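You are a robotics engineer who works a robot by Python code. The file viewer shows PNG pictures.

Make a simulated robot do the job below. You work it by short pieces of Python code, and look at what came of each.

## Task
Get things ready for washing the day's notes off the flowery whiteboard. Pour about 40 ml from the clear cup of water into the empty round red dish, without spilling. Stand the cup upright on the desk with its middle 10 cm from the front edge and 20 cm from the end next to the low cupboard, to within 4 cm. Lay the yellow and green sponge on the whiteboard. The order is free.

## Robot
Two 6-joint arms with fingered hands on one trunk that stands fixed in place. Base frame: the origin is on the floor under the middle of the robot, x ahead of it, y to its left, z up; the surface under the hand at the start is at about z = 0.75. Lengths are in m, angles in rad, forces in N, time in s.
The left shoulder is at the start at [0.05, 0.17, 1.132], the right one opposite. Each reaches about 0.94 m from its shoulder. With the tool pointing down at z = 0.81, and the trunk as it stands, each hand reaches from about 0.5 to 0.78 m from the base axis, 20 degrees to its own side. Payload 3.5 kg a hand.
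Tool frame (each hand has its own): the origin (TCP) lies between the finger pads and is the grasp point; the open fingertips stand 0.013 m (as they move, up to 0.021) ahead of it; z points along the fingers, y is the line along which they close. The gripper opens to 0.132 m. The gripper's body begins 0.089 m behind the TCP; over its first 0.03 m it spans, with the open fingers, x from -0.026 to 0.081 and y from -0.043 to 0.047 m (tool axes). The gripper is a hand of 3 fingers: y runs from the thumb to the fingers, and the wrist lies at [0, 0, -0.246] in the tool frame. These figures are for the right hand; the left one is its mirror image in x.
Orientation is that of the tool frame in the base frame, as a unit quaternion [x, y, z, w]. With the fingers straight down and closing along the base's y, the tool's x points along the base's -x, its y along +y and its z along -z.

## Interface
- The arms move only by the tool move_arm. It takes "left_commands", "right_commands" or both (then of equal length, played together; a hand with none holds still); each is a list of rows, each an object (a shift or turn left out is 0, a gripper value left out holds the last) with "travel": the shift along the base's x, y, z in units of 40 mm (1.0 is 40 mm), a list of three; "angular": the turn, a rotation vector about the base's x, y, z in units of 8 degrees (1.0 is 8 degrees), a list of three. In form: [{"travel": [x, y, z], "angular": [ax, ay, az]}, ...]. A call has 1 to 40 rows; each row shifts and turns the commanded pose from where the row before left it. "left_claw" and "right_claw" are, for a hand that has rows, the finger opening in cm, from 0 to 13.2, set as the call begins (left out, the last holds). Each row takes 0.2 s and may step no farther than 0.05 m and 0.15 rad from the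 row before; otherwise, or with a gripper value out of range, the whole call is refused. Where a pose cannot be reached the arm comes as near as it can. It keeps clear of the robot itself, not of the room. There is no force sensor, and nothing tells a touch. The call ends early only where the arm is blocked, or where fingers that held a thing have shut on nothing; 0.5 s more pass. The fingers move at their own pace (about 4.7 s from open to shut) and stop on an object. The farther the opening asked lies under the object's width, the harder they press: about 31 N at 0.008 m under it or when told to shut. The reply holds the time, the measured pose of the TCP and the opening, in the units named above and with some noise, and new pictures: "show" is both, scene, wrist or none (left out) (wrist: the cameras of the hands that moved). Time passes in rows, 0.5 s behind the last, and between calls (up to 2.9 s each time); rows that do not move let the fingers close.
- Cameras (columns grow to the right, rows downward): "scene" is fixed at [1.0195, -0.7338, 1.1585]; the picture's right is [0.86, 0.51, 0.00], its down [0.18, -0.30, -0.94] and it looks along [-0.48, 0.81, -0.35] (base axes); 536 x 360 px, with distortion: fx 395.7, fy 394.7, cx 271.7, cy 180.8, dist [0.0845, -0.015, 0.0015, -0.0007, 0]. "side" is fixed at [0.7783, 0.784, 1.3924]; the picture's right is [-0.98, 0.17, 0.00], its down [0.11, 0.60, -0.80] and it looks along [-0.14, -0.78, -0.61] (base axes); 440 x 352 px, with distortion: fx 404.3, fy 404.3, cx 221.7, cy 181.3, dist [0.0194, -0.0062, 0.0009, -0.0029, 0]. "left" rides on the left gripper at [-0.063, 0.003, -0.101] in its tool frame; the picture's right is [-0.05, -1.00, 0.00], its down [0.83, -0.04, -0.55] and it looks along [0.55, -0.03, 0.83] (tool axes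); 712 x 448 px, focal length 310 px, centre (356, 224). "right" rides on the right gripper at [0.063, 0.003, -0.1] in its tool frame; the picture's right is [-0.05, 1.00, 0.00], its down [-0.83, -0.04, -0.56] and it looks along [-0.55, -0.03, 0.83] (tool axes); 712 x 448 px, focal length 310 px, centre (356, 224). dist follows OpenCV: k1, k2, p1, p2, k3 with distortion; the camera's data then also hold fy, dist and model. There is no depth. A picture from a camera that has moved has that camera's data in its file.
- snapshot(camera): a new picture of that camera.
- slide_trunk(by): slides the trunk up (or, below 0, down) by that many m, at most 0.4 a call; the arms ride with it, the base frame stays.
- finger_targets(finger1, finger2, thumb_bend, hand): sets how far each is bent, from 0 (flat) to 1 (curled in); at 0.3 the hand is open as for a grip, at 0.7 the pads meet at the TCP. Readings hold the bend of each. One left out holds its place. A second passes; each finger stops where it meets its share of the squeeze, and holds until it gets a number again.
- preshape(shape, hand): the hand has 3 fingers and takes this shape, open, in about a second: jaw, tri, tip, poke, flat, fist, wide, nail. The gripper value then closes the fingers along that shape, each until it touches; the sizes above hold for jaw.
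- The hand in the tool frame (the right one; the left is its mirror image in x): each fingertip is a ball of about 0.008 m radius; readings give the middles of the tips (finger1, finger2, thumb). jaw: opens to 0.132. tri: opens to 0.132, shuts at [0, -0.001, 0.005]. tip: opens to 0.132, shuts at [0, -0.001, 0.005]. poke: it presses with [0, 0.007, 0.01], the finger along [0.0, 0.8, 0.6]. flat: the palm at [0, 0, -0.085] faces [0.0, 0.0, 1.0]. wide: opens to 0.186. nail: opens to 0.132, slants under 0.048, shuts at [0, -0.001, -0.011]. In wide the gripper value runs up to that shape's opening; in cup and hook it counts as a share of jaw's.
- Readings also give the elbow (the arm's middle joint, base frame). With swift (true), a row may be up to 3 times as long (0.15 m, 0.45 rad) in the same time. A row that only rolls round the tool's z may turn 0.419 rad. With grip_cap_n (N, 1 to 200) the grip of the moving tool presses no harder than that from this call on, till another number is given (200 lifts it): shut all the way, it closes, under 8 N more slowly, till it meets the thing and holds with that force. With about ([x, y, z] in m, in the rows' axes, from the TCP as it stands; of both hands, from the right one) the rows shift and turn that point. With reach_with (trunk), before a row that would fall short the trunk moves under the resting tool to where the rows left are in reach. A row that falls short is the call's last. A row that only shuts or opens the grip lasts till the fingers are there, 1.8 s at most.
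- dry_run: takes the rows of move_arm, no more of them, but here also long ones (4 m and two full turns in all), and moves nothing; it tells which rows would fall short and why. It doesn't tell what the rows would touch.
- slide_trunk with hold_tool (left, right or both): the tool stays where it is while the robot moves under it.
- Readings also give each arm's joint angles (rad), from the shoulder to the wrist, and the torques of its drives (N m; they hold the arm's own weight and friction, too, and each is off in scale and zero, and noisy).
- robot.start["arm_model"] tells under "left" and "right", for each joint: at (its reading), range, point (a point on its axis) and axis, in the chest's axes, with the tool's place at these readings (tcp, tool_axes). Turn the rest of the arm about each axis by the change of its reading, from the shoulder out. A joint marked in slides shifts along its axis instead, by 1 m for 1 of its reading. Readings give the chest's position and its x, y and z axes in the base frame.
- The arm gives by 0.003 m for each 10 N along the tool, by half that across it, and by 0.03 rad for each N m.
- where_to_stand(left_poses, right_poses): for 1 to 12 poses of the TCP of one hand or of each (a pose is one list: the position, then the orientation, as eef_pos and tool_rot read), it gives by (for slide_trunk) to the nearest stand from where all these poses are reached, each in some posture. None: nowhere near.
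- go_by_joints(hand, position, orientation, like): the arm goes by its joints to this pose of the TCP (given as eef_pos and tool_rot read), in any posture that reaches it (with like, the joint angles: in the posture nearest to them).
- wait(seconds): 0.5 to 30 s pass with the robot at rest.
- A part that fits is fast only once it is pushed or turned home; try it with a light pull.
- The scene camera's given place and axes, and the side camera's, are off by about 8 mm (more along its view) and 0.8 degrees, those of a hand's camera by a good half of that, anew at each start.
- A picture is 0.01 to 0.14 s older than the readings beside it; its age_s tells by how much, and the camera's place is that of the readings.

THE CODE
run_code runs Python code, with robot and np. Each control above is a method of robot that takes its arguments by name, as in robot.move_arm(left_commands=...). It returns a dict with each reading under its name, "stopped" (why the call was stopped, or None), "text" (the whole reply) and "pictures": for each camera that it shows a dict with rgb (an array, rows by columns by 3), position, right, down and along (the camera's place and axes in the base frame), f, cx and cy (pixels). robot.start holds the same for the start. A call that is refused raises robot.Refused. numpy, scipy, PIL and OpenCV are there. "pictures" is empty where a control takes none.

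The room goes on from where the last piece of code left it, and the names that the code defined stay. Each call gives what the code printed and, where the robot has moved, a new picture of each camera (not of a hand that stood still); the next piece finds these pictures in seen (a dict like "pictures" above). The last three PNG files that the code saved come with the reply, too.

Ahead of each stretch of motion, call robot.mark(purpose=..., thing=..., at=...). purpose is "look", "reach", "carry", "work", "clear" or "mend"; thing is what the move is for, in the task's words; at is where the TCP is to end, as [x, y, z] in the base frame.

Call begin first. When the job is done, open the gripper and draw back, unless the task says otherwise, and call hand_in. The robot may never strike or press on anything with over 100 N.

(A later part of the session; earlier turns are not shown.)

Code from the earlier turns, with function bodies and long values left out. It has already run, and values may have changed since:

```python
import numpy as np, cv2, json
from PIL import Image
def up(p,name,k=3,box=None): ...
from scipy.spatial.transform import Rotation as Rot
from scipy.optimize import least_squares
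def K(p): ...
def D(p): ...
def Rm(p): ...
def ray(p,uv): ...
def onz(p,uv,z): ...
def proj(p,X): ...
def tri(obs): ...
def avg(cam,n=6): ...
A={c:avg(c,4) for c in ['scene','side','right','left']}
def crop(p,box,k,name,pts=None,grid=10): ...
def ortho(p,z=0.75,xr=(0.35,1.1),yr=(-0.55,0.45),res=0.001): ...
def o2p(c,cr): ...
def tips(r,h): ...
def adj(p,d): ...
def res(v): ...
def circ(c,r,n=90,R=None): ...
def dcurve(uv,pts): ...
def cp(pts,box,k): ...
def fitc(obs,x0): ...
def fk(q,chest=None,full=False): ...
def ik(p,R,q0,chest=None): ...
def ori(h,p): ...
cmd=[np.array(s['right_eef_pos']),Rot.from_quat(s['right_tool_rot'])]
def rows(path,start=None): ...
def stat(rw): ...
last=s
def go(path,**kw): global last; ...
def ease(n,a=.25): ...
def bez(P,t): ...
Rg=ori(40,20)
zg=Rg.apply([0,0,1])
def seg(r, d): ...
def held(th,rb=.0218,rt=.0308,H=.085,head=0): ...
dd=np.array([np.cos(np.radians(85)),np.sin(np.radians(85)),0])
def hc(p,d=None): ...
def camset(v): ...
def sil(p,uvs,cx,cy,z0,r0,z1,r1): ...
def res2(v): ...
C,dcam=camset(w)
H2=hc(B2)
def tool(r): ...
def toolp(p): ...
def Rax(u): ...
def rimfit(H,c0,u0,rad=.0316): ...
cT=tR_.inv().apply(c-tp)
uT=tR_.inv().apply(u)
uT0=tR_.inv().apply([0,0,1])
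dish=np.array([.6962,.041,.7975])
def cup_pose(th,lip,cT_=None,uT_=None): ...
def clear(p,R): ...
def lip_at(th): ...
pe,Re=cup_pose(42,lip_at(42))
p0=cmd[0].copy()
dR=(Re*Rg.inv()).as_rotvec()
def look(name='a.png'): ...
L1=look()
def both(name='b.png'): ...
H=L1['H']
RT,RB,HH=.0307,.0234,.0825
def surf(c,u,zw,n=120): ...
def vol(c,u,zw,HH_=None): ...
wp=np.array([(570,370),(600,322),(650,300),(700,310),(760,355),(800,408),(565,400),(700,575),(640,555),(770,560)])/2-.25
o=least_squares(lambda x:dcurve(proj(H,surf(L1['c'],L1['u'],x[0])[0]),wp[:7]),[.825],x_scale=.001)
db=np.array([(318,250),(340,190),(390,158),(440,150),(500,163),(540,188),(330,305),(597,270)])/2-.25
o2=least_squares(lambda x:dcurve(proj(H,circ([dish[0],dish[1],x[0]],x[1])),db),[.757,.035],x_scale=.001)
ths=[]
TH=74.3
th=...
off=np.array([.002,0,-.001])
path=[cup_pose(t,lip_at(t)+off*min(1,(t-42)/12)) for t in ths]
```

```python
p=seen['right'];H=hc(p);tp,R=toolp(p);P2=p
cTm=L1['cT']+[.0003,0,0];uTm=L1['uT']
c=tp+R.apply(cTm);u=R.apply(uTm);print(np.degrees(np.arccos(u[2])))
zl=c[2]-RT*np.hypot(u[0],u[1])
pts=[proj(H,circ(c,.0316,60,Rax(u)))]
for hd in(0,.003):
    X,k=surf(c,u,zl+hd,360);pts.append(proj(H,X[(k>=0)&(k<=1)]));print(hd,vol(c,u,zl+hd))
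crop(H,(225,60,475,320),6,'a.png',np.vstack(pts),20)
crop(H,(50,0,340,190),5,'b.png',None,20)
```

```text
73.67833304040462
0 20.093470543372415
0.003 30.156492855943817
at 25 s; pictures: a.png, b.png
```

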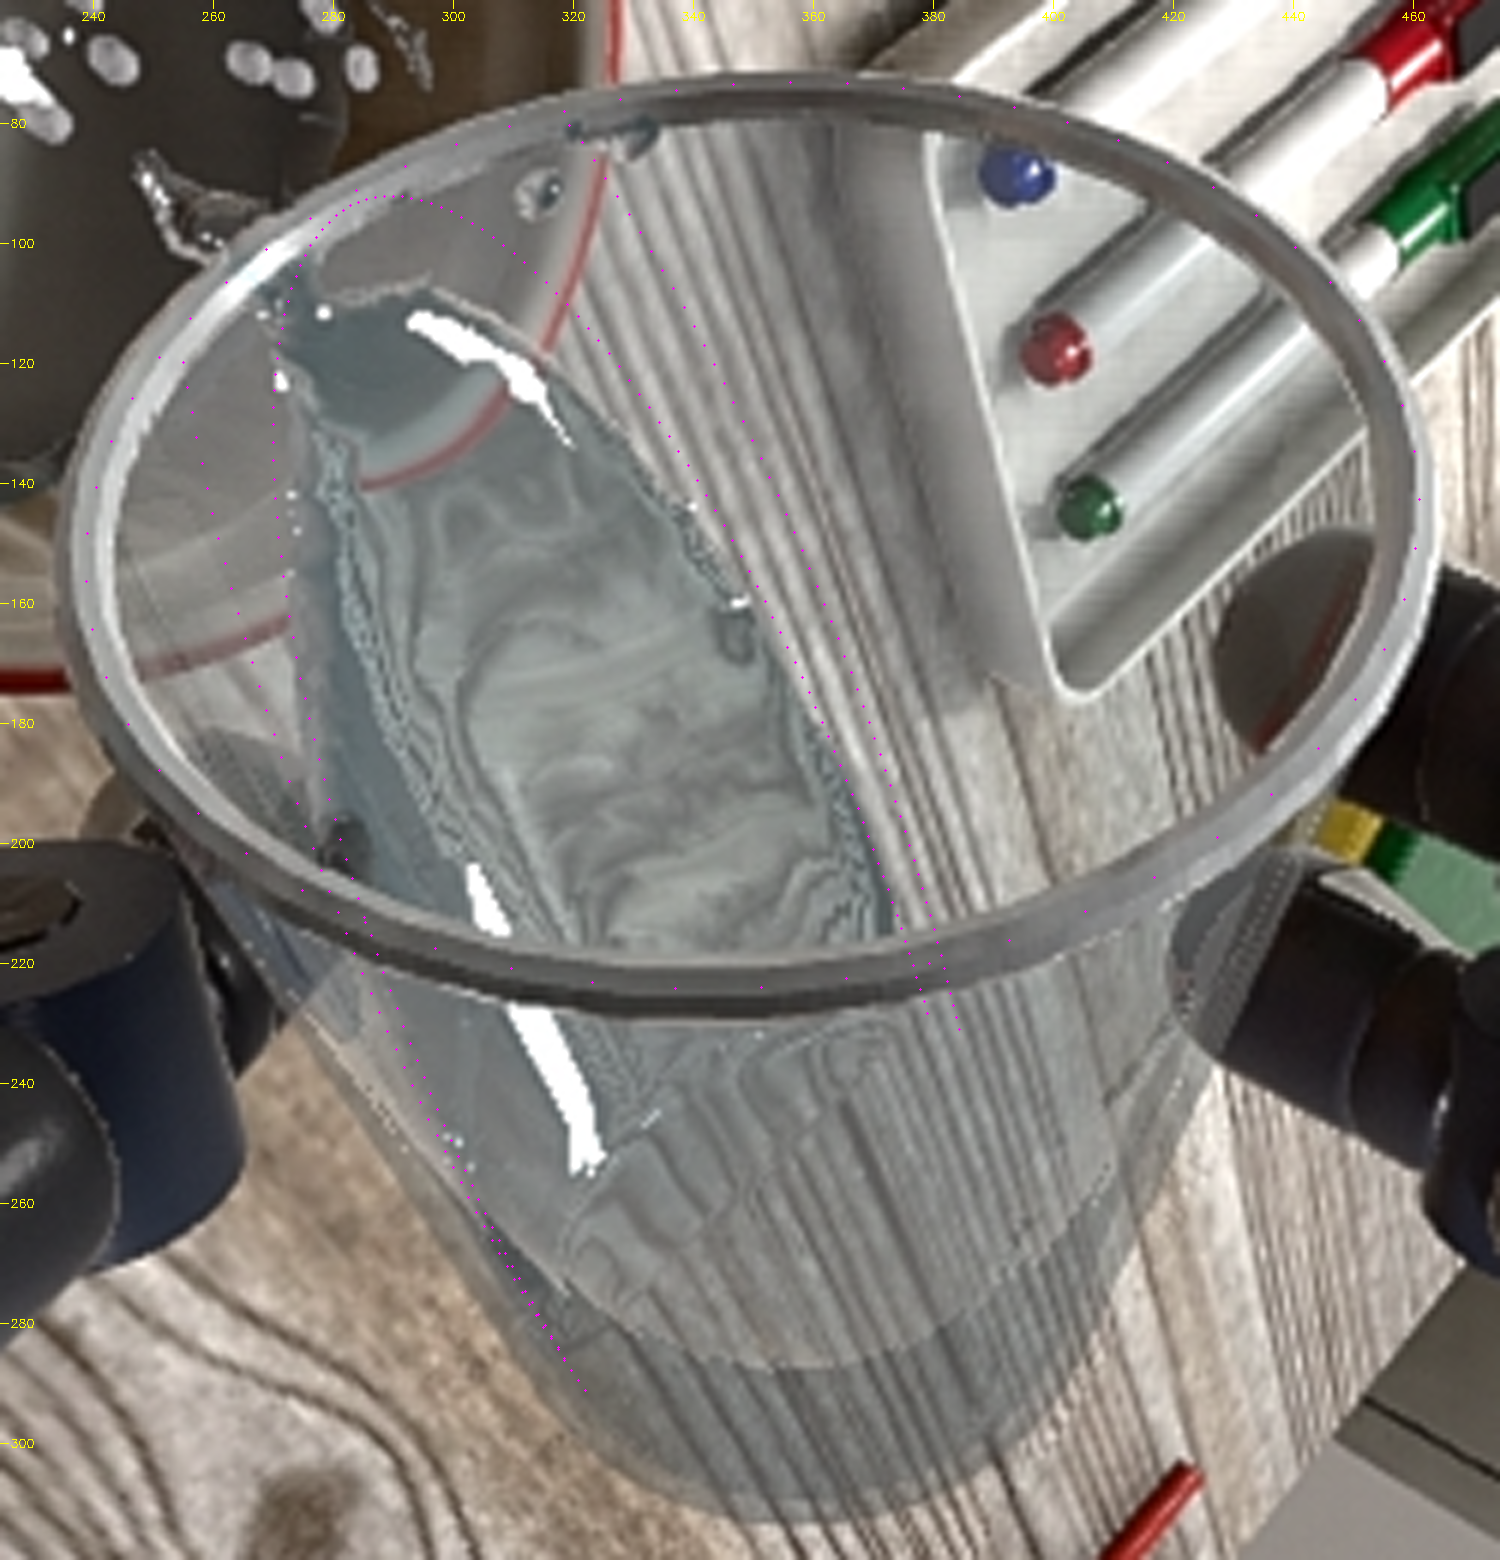

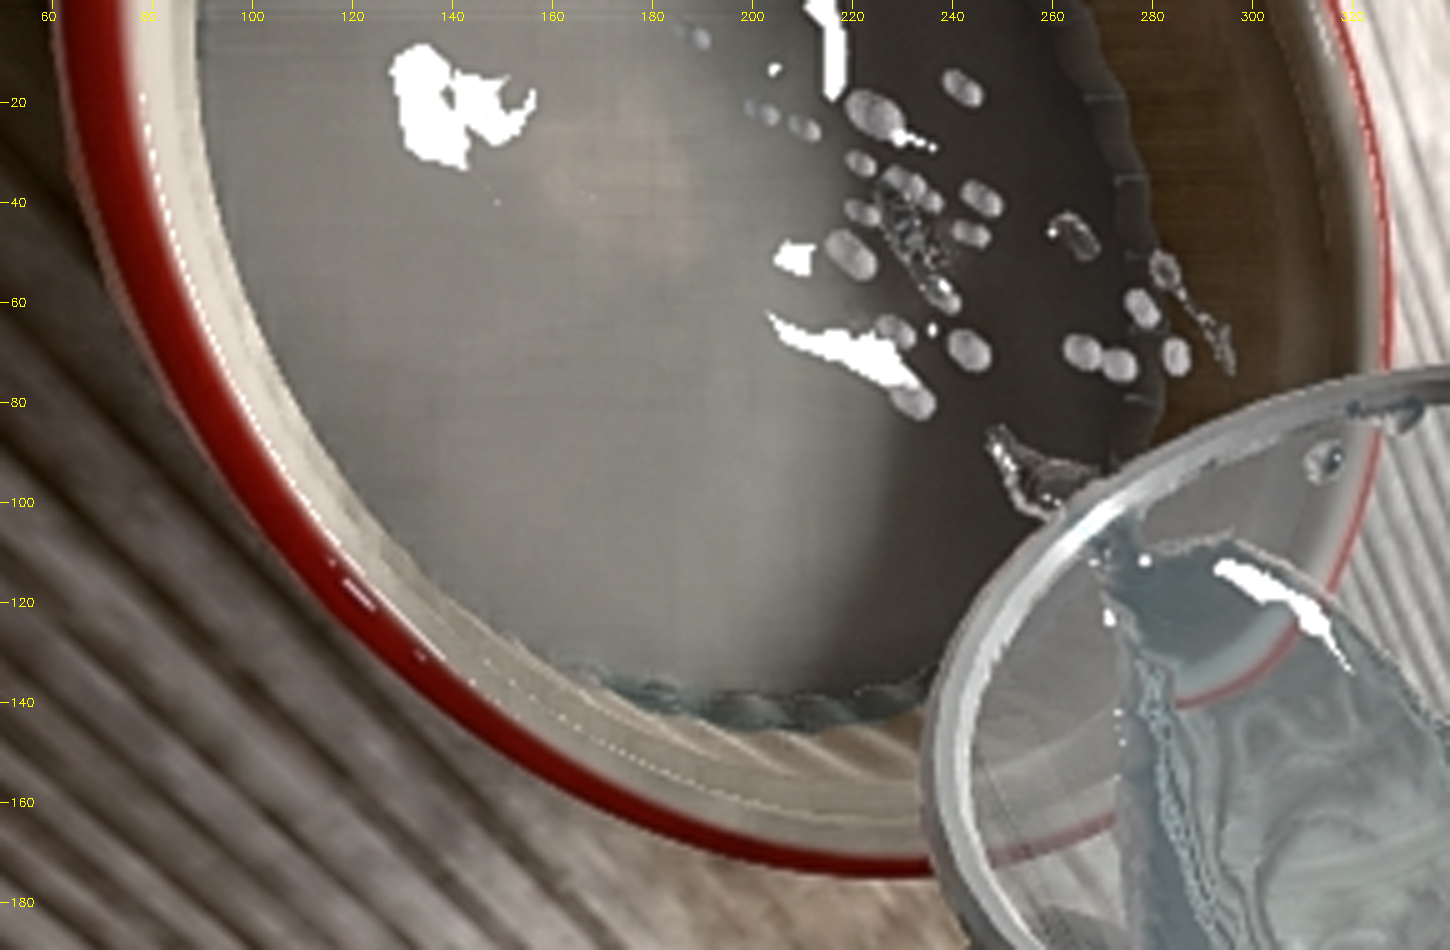

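```python
path=[cup_pose(t,lip_at(t)+off) for t in TH+(44-TH)*ease(10,.3)]
robot.mark(purpose="work",thing="pour water from the clear cup into the round red dish",at=path[-1][0].tolist())
r=go(path)
uTm=L1['uT']+(uT0-uT);uTm/=np.linalg.norm(uTm)
Rp=Rax(Rg.apply(uTm)).inv()*Rg
spot=np.array([.642,-.200,.8365])
pp=spot-Rp.apply(cTm)
pe=pp+[0,0,.012]
p0,R0=cmd[0].copy(),cmd[1];dR=(Rp*R0.inv()).as_rotvec();path=[]
for t in ease(22,.3):
    k=np.clip(t/.65,0,1);k=1-(1-k)**2*(1+k)
    path.append((bez([p0,p0+[0,-.07,.025],pe+[0,0,.055],pe],t),Rot.from_rotvec(dR*k)*R0))
print(stat(rows(path)),np.min([clear(*x) for x in path],0),pp)
assert np.min([clear(*x) for x in path])>.004
robot.mark(purpose="carry",thing="clear cup of water",at=pp.tolist())
r=go(path)
L3=look()
print(L3['c'],np.degrees(L3['u'][:2]))
crop(L3['H'],(225,60,475,320),6,'a.png',None,20)
a=avg('scene',4);b=avg('side',4)
crop(a,(205,190,345,290),10,'b.png');crop(b,(165,105,245,220),10,'c.png')
```

```text
stopped None t 27.4 pos [0.6904, -0.0179, 0.8384] err mm [-2.9  1.3  1.4] deg [-0.01  0.16 -0.31]
 w 0.0534 tips [[0.0114, 0.0328, 0.0058], [-0.0123, 0.0319, 0.0054], [0.001, -0.0386, 0.0038]] bend [0.55, 0.56, 0.52] q [-0.225, 1.337, 0.0, 0.079, 0.033, -0.56, 0.754] chest [0.0024, 0.0003, 1.1319]
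n 22 max step 0.0158 m 0.096 rad [0.01  0.006 0.012] [ 0.64198924 -0.20194201  0.80032987]
stopped None t 31.8 pos [0.64, -0.2011, 0.8138] err mm [-2.   0.8  1.5] deg [0.01 0.04 0.01]
 w 0.0534 tips [[0.0114, 0.0328, 0.0058], [-0.0123, 0.0319, 0.0054], [0.001, -0.0386, 0.0038]] bend [0.55, 0.55, 0.52] q [0.407, 1.108, 0.0, 0.086, 1.398, -1.004, -0.314] chest [0.0023, -0.0001, 1.1319]
tilt 0.72 rigid tilt 1.55 dir 1.2 lip-dish [-0.0227 -0.2385  0.0528] fit 0.17
slip mm [-0.2 -0.1 -0.6] deg [-0.03  0.65 -0.07]
[ 0.64194642 -0.19814345  0.85073038] [0.72381021 0.01545721]
at 32 s; pictures: scene, right, side, a.png, b.png, c.png
```

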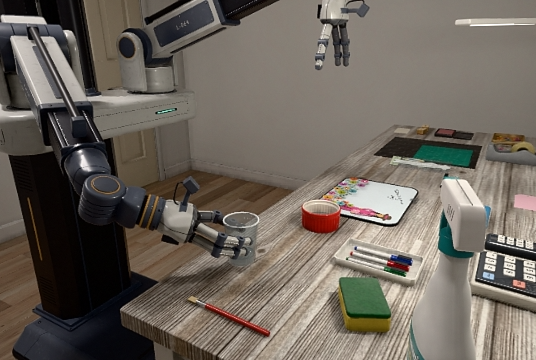

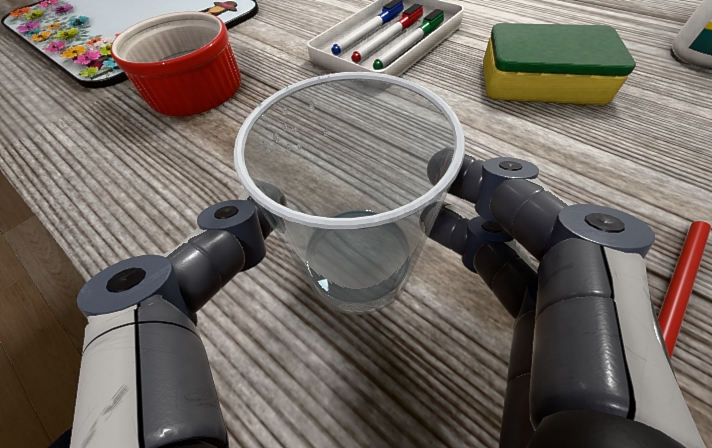

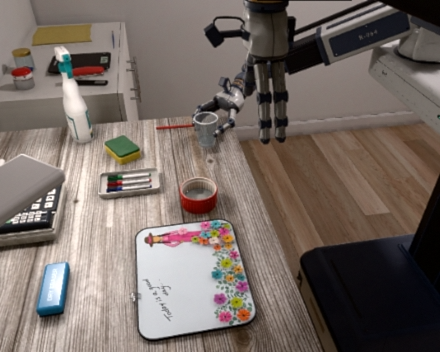

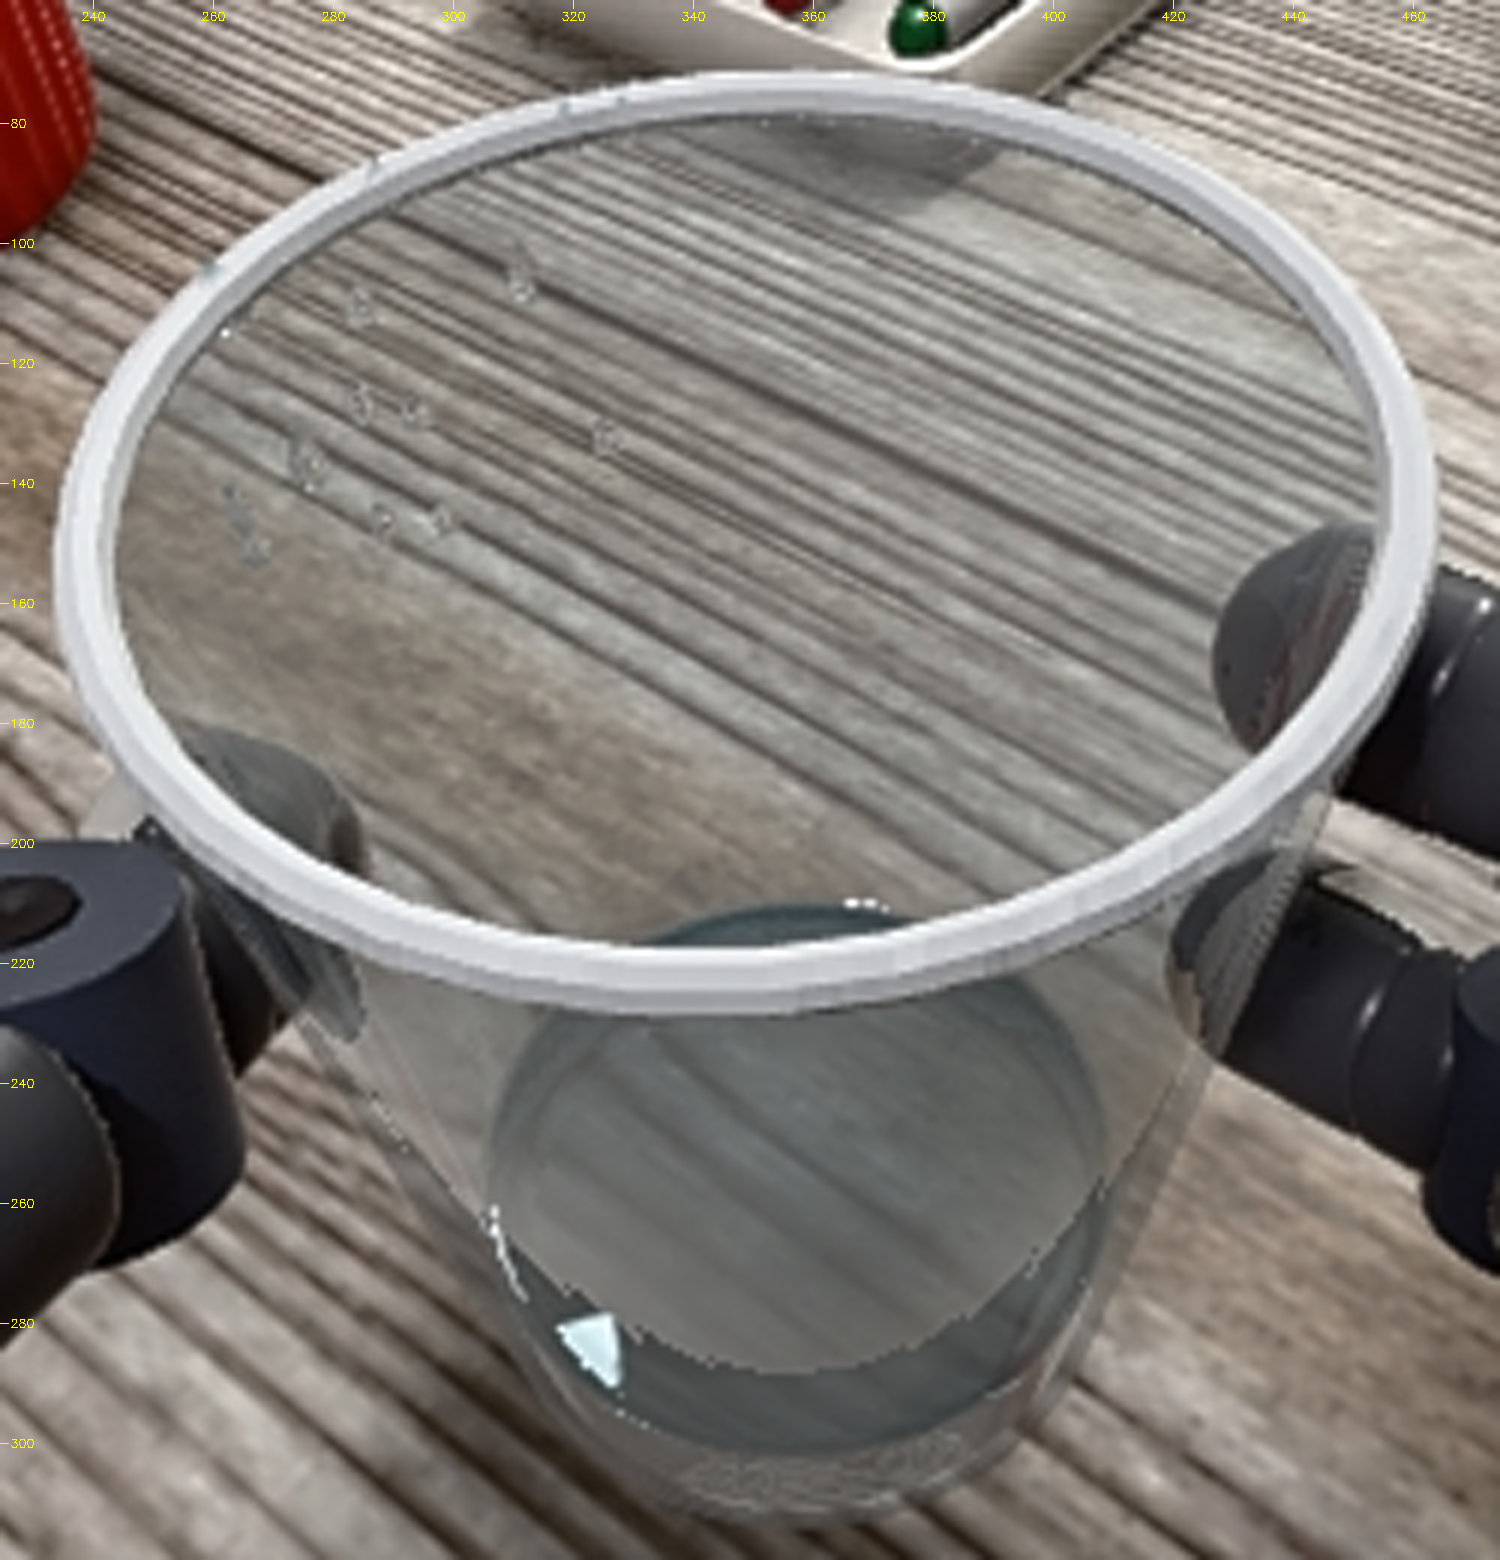

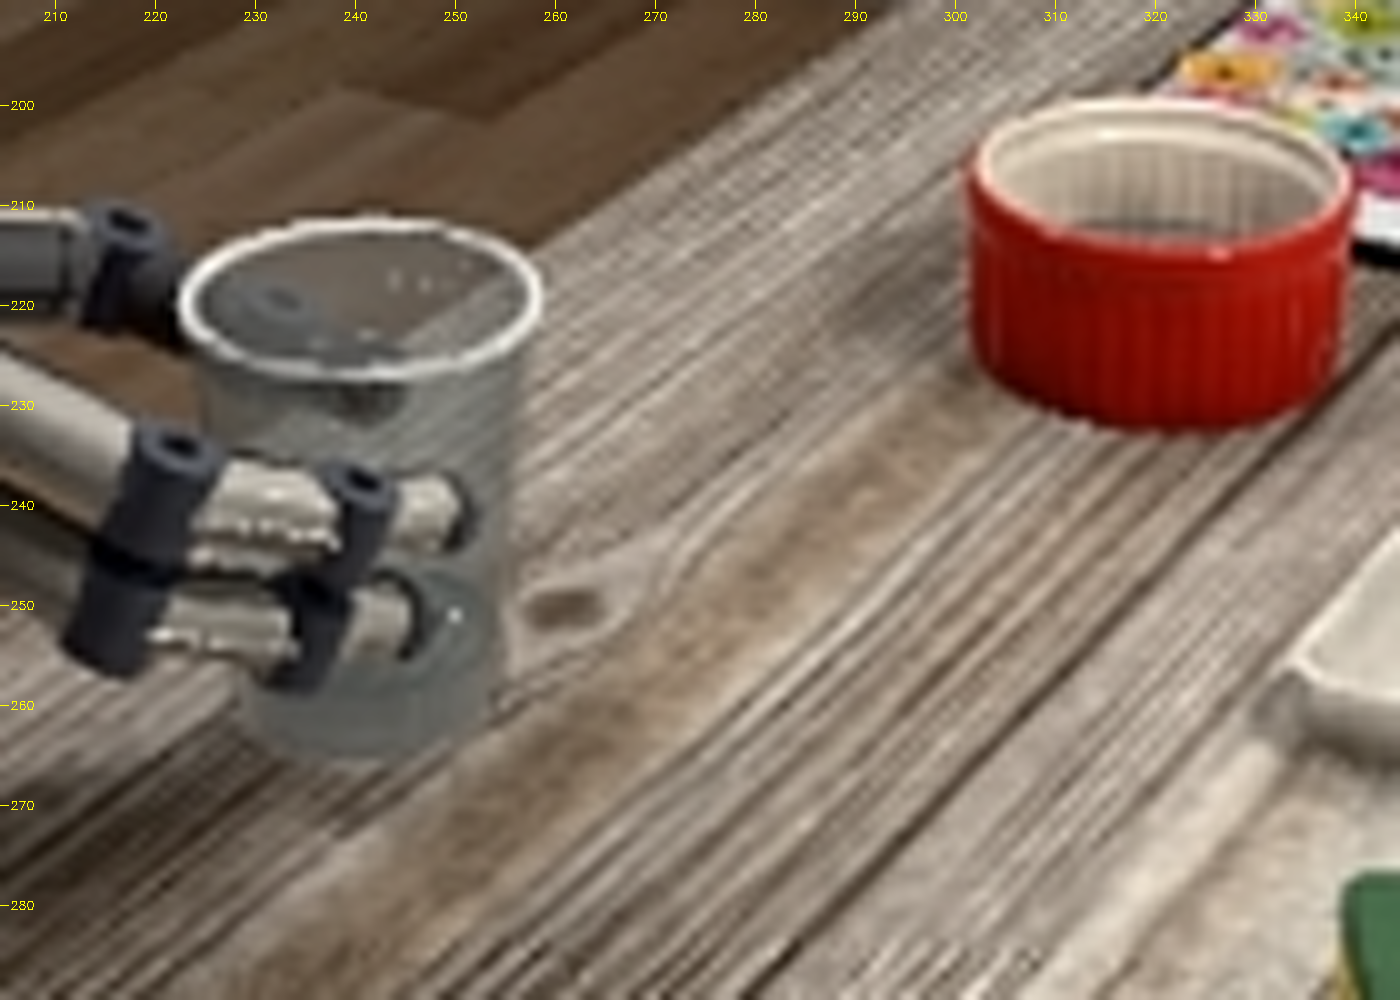

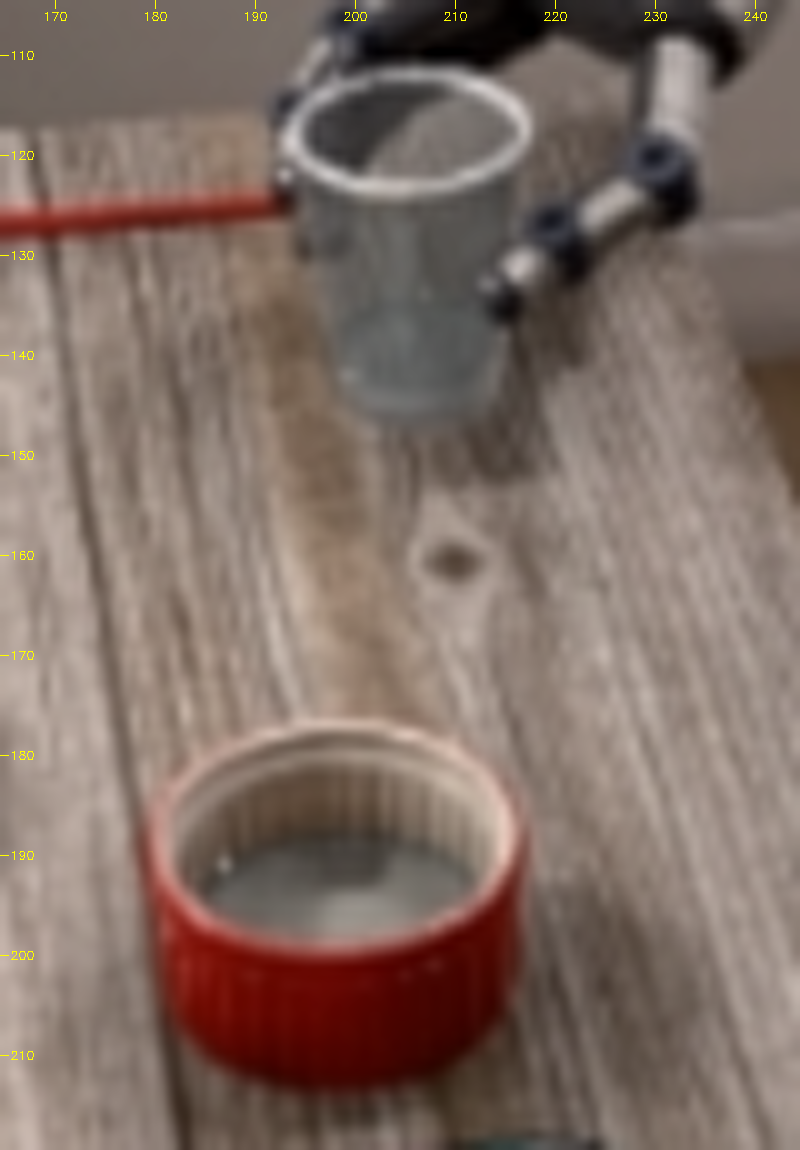

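```python
wp=cp([(800,903),(700,921),(900,918),(555,1020),(510,1090),(487,1170),(1030,980),(1085,1060),(1110,1150),(800,1452),(690,1437),(920,1425),(1030,1355),(590,1385)],(225,60),6)
H=L3['H'];c,u=L3['c'],L3['u']
o=least_squares(lambda x:dcurve(proj(H,surf(c,u,x[0])[0]),wp),[.785],x_scale=.001);print(o.x,c[2]-o.x,o.fun.round(1),vol(c,u,o.x[0]))
wp0=cp([(740,612),(620,643),(550,690),(850,637),(905,680),(485,820),(983,810),(740,1035),(850,1005),(620,1008)],(180,30),4)
c0,u0,_,_=rimfit(H2,[.704,-.2143,.8365],[0,0,1])
o0=least_squares(lambda x:dcurve(proj(H2,surf(c0,u0,x[0])[0]),wp0),[.785],x_scale=.001);print(o0.x,c0[2]-o0.x,o0.fun.round(1),vol(c0,u0,o0.x[0]))
# free lateral offset: level from the apparent size alone
for Hh,cc,uu,ww in((H,c,u,wp),(H2,c0,u0,wp0)):
    oo=least_squares(lambda x:dcurve(proj(Hh,surf(cc,uu,x[0])[0]+[x[1],x[2],0]),ww),[.785,0,0],x_scale=.001);print(oo.x.round(4),(cc[2]-oo.x[0]).round(4),oo.fun.round(1),vol(cc,uu,oo.x[0]))
# dish level
Hp=hc(P2)
dw=cp([(620,690),(780,733),(900,715),(1165,400),(1150,200),(1120,90),(1085,10)],(50,0),5)
drm=cp([(125,20),(190,320),(330,580),(560,770),(880,852),(1378,300),(1325,20)],(50,0),5)
od=least_squares(lambda x:dcurve(proj(Hp,circ([x[0],x[1],.7975],x[2])),drm),[.696,.041,.042],x_scale=.001);print('dish',od.x,od.fun.round(1))
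for rr_ in(.035,.036,.037,.038):
    ow=least_squares(lambda x:dcurve(proj(Hp,circ([od.x[0],od.x[1],x[0]],rr_)),dw),[.77],x_scale=.001)
    ob=least_squares(lambda x:dcurve(proj(L1['H'],circ([x[1],x[2],x[0]],rr_)),db),[.757,.696,.041],x_scale=.001)
    print(rr_,ow.x.round(4),ow.fun.round(1),'bottom',ob.x.round(4))
Image.fromarray(np.hstack([crop(A['side'],(175,170,222,217),16,None),crop(b,(175,170,222,217),16,None)])).save('a.png')
crop(H,(90,0,300,170),7,'b.png',None,20)
```

```text
[0.78189622] [0.06883416] [-0.  -0.2 -0.5 -0.8 -0.6  0.1  0.8 -0.1 -0.4 -0.6 -0.5 -1.1 -0.8 -0.5] 24.729464581853016
[0.78570425] [0.05078403] [ 1.6 -0.1 -0.5  1.  -1.1 -0.1  0.9  1.7  0.8 -0. ] 61.373013730392756
[7.813e-01 4.000e-04 3.000e-04] 0.0695 [ 0.1 -0.1 -0.4 -0.6 -0.2  0.5  0.9  0.  -0.1  0.1  0.2 -0.4 -0.2  0.2] 23.516366525426065
[ 7.863e-01 -3.000e-04 -5.000e-04] 0.0502 [ 1.5 -0.1 -0.4  0.7 -1.6 -0.1  0.   1.  -0.2 -0.5] 62.559333135212974
dish [0.69398432 0.0419202  0.04217875] [-0.6 -0.6  2.   0.8 -2.   0.4  0.3]
0.035 [0.7754] [ 2.8  3.3  1.3 -0.6 -1.7 -0.5  0.6] bottom [0.7688 0.6943 0.0413]
0.036 [0.7734] [ 0.6  1.8  0.4 -0.3 -1.3 -0.2  0.7] bottom [0.7637 0.6958 0.0422]
0.037 [0.7713] [-1.4  0.5 -0.4  0.1 -0.9  0.1  0.9] bottom [0.7587 0.6973 0.0431]
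0.038 [0.7692] [-3.3 -0.8 -1.2  0.6 -0.5  0.5  1.1] bottom [0.7537 0.6988 0.044 ]
at 32 s; pictures: a.png, b.png
```

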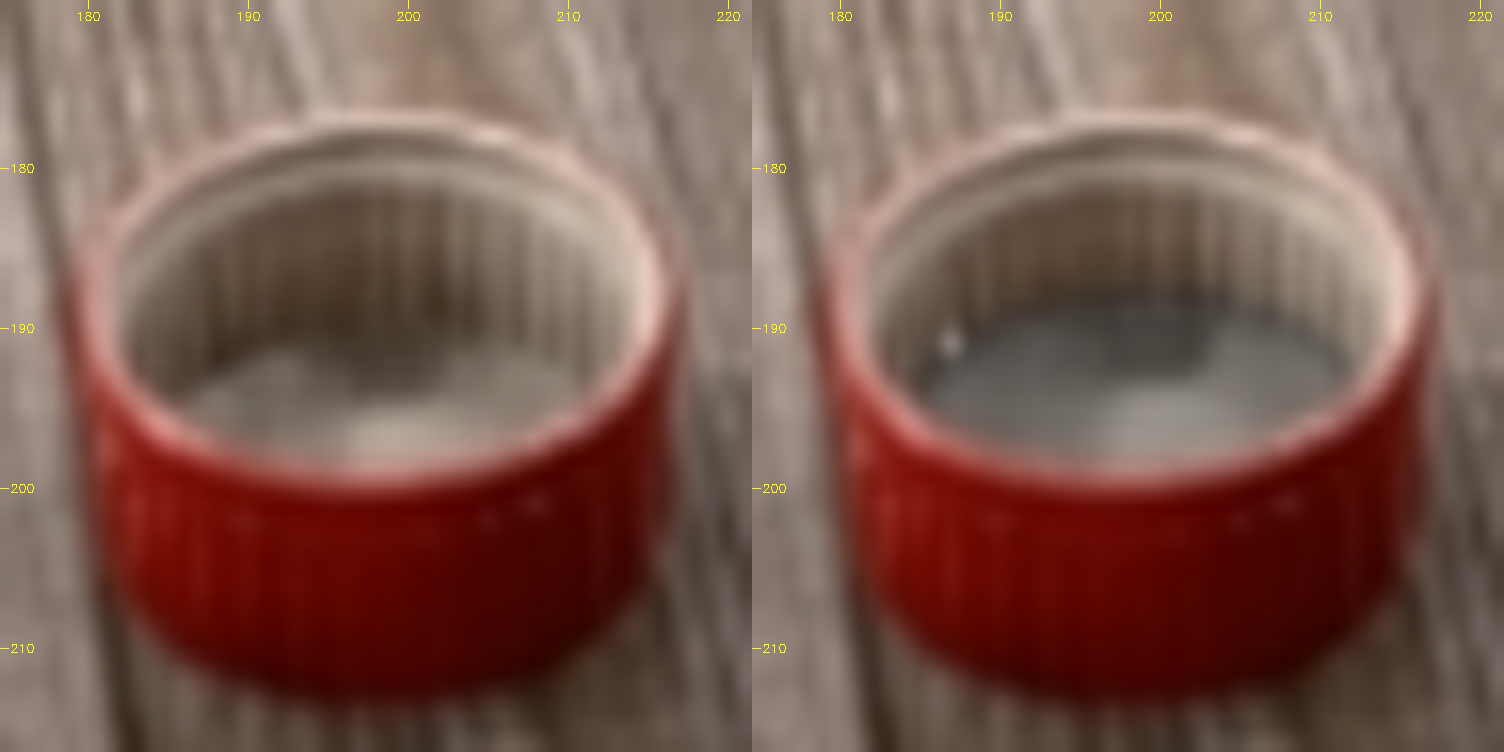

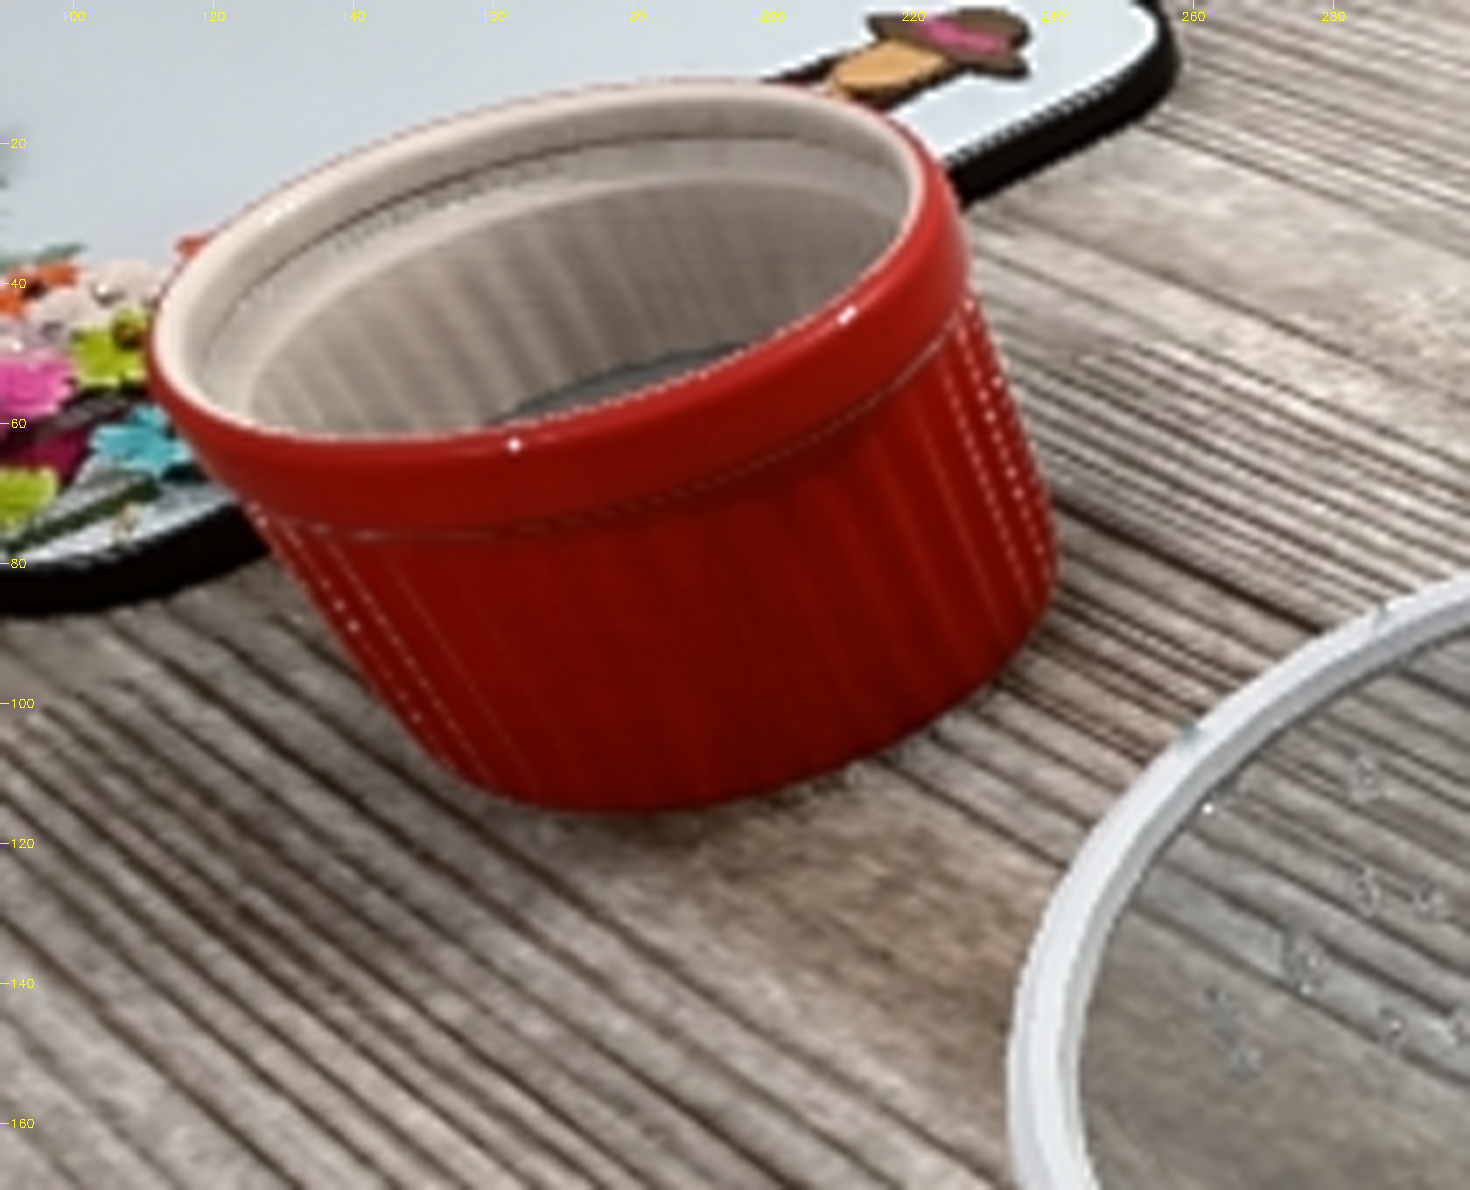

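```python
p0,R0=cmd[0].copy(),cmd[1];pe=p0+[.001,-.0015,-.015]
r=go([(p0+(pe-p0)*t,Rot.from_rotvec([0,-np.radians(.8)*min(1,t*1.4),0])*R0) for t in[.15,.45,.72,.9,1]])
L4=look();print(L4['c'],np.degrees(L4['u'][:2]),r['right_joint torques'])
if L4['c'][2]<.8378:
    robot.mark(purpose="clear",thing="clear cup of water",at=(cmd[0]-.06*zg+[0,0,.03]).tolist())
    r=go([(cmd[0],cmd[1])],right_claw=10.0)
B5=avg('right',3);H5=hc(B5)
print(rimfit(H5,[.642,-.2,.8365],[0,0,1])[:3])
kw=dict(z=.78,xr=(.80,.96),yr=(-.30,-.12),res=.00025)
Image.fromarray(np.vstack([np.hstack([ortho(C['right'],**kw),ortho(C['scene'],**kw)]),np.hstack([ortho(H2,**kw),ortho(H5,**kw)])])).save('a.png')
crop(H2,(425,25,610,140),8,'b.png')
```

```text
stopped None t 33.0 pos [0.6421, -0.203, 0.8006] err mm [-0.9  0.4  3.3] deg [ 0.18  0.09 -0.09]
 w 0.0534 tips [[0.0114, 0.0328, 0.0058], [-0.0123, 0.0319, 0.0054], [0.001, -0.0386, 0.0038]] bend [0.55, 0.56, 0.52] q [0.41, 1.079, 0.0, 0.093, 1.429, -1.004, -0.363] chest [0.0022, 0.0, 1.132]
tilt 0.29 rigid tilt 0.7 dir -110.5 lip-dish [-0.0658 -0.2704  0.0386] fit 0.12
slip mm [ 0.  -0.1 -0.5] deg [-0.    0.67 -0.  ]
[ 0.64141368 -0.19974394  0.83626858] [-0.10269863 -0.27536115] [0.35, 9.15, -0.01, -10.72, 0.6, -0.22, -0.07]
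stopped None t 34.6 pos [0.6413, -0.2026, 0.8005] err mm [-1.7  0.8  3.2] deg [ 0.15  0.18 -0.07]
 w 0.0989 tips [[0.0121, 0.0576, 0.0047], [-0.0117, 0.0586, 0.0058], [-0.0005, -0.0589, 0.004]] bend [0.4, 0.4, 0.41] q [0.41, 1.079, 0.0, 0.093, 1.428, -1.002, -0.361] chest [0.0023, -0.0001, 1.1319]
(array([ 0.64153592, -0.1997339 ,  0.8363683 ]), array([-0.00249032, -0.00305415,  0.99999224]), np.float64(0.18667615477634447))
at 35 s; pictures: scene, right, side, a.png, b.png
```

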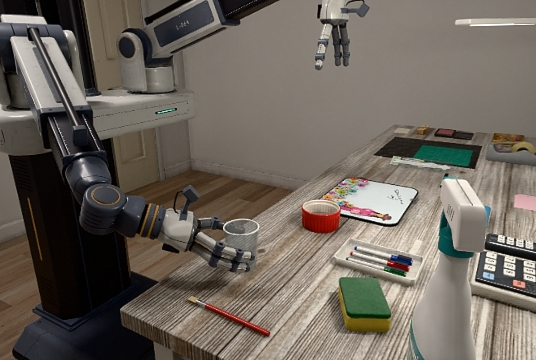

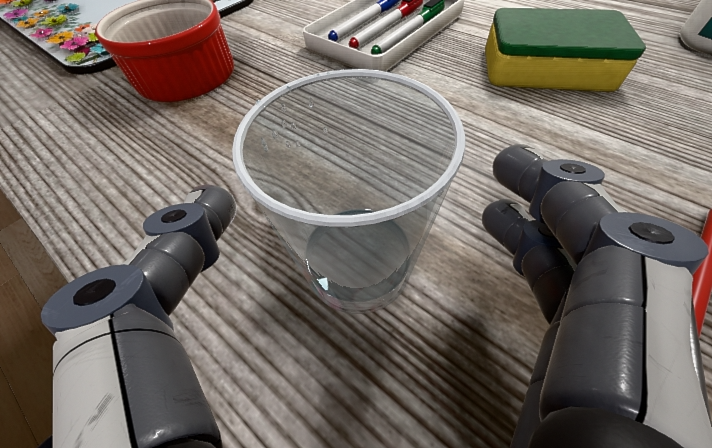

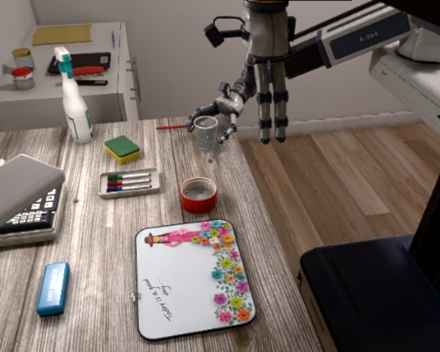

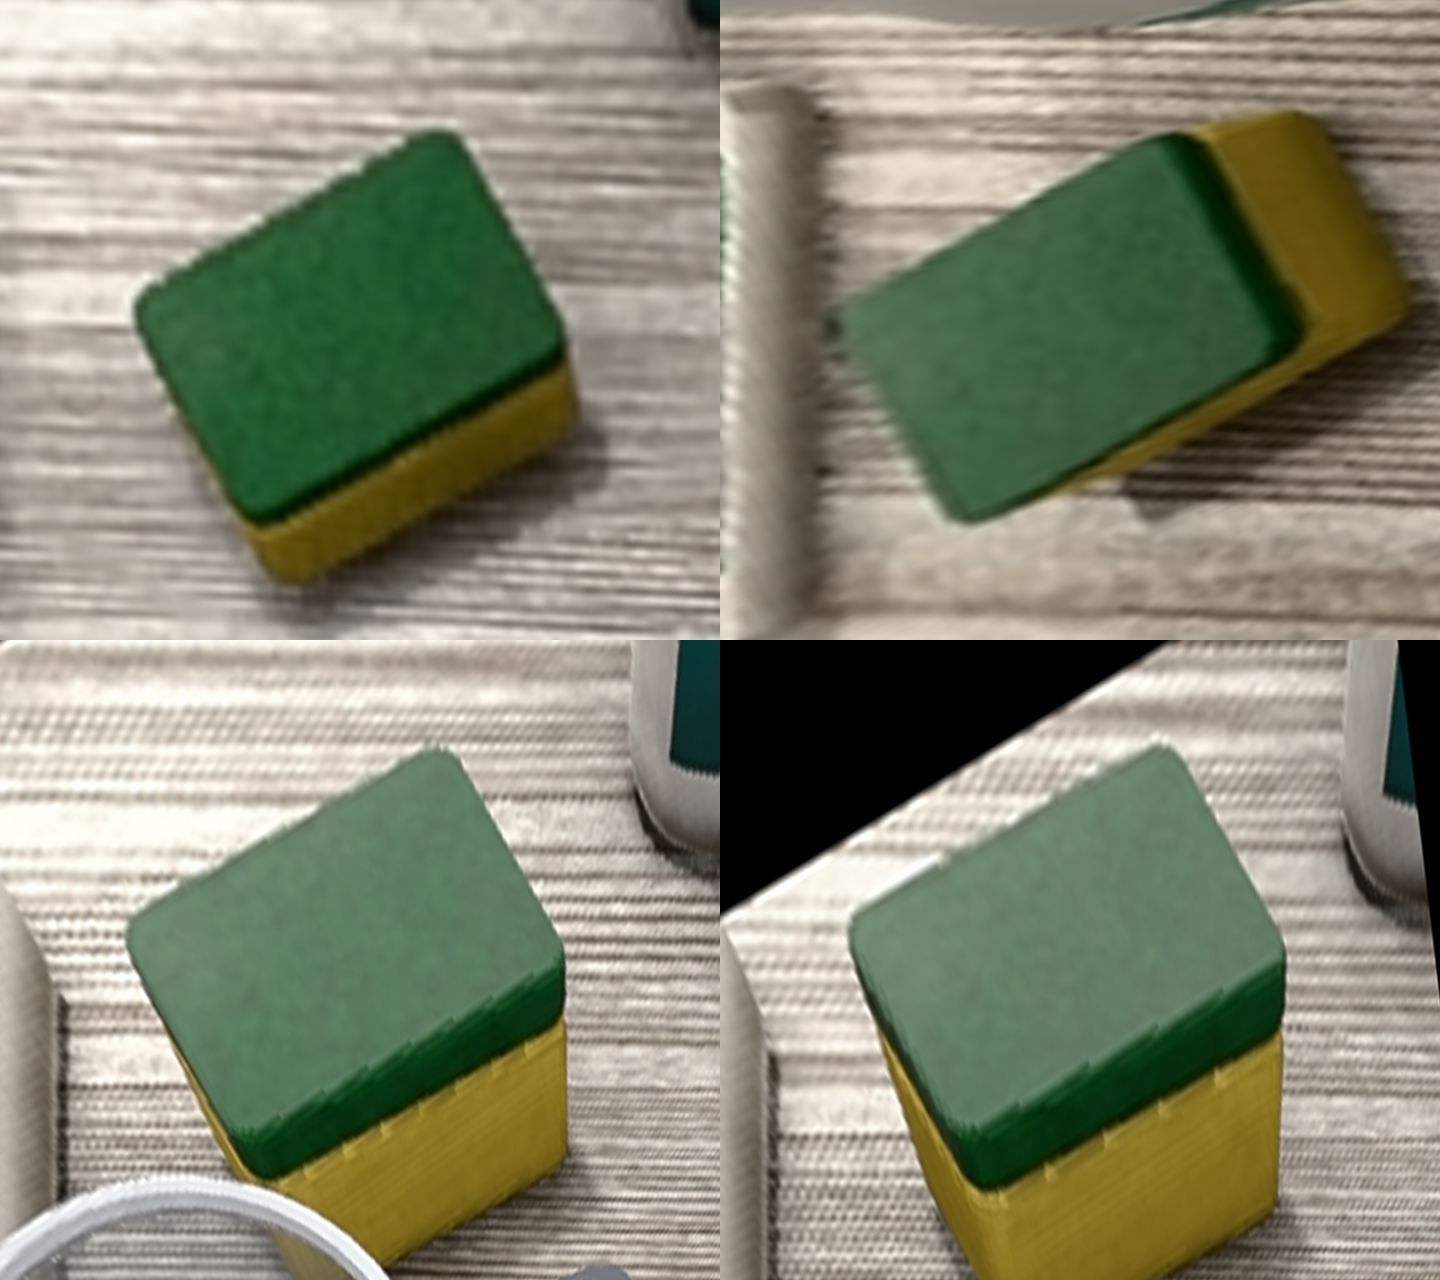

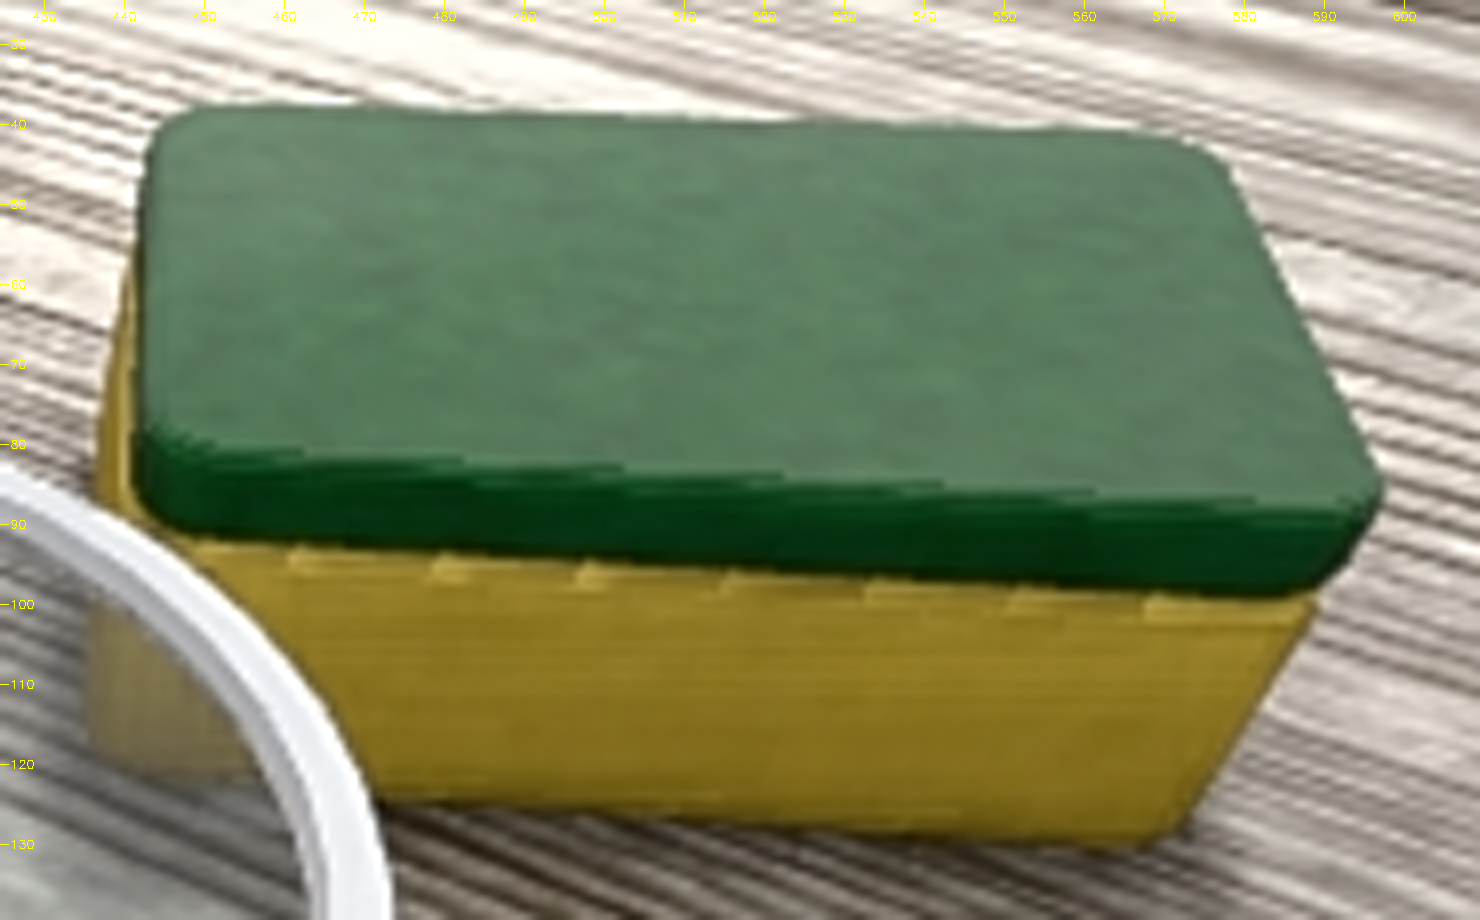

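```python
SP=np.array([.878,-.208,.7695]);sa=np.array([np.cos(np.radians(29)),np.sin(np.radians(29)),0])
Rs=ori(28,43);zs=Rs.apply([0,0,1]);gs=SP-.009*sa-.005*zs
pres=gs-.035*zs+[0,0,.012]
qn=np.array(last['right_joint angles'])
print(gs,ik(gs,Rs,qn).round(3),ik(pres,Rs,qn).round(3))
Rw=ori(50,43);Wc=np.array([.772,.245,.7695+.007]);Y=Rw*Rs.inv();gw=Wc+Y.apply(gs-SP);print(gw,ik(gw,Rw,qn).round(3))
p0,R0=cmd[0].copy(),cmd[1];dR=(Rs*R0.inv()).as_rotvec();path=[]
for t in ease(24,.25):
    k=np.clip((t-.15)/.75,0,1);k=k*k*(3-2*k)
    path.append((bez([p0,p0+[-.012,-.01,.07],p0+[0,-.01,.15],pres+[-.05,-.02,.07],pres],t),Rot.from_rotvec(dR*k)*R0))
hand=np.array([[x,y,z] for x in(-.012,.012) for y,z in[(.058,.005),(.058,-.018),(.052,-.045),(.03,-.085)]]+[[0,-.059,.004],[0,-.059,-.018],[0,-.055,-.045],[0,-.03,-.085]]+[[-.02,y,z] for y in(-.03,0,.03) for z in(-.1,-.14,-.2,-.25)])
cupP=np.vstack([circ([.6415,-.1997,z],.033,36) for z in(.837,.82,.80)])
print(stat(rows(path)))
for i,(p,R) in enumerate(path):
    if i%2: print(i,p.round(3),(np.linalg.norm((p+R.apply(hand))[:,None]-cupP[None],axis=2).min()-.011).round(3))
print(robot.dry_run(right_commands=rows(path+[(gs,Rs),(gs+[0,0,.05],Rs),(gw+[0,0,.04],Rw),(gw,Rw)]))['text'])
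```

```text
[ 0.86689969 -0.21408004  0.77290999] [ 0.193  1.292  0.     0.276  0.746 -0.747  0.47 ] [ 0.218  1.335  0.     0.248  0.728 -0.796  0.486]
[0.76398559 0.23520444 0.77990999] [-0.421  1.295  0.     0.26   0.589 -0.612  0.75 ]
n 24 max step 0.0215 m 0.047 rad
1 [ 0.642 -0.204  0.802] 0.011
3 [ 0.64  -0.206  0.819] 0.011
5 [ 0.641 -0.21   0.846] 0.009
7 [ 0.649 -0.213  0.87 ] 0.022
9 [ 0.666 -0.217  0.885] 0.036
11 [ 0.69  -0.222  0.892] 0.043
13 [ 0.722 -0.226  0.889] 0.045
15 [ 0.758 -0.23   0.876] 0.056
17 [ 0.794 -0.232  0.856] 0.07
19 [ 0.825 -0.231  0.83 ] 0.074
21 [ 0.841 -0.227  0.813] 0.077
23 [ 0.844 -0.226  0.809] 0.076
every row is in reach
right fingertips at the last pose, as now bent (base frame): [[0.815, 0.208, 0.787], [0.805, 0.196, 0.769], [0.72, 0.276, 0.779]]
at 35 s; pictures: scene, side
```

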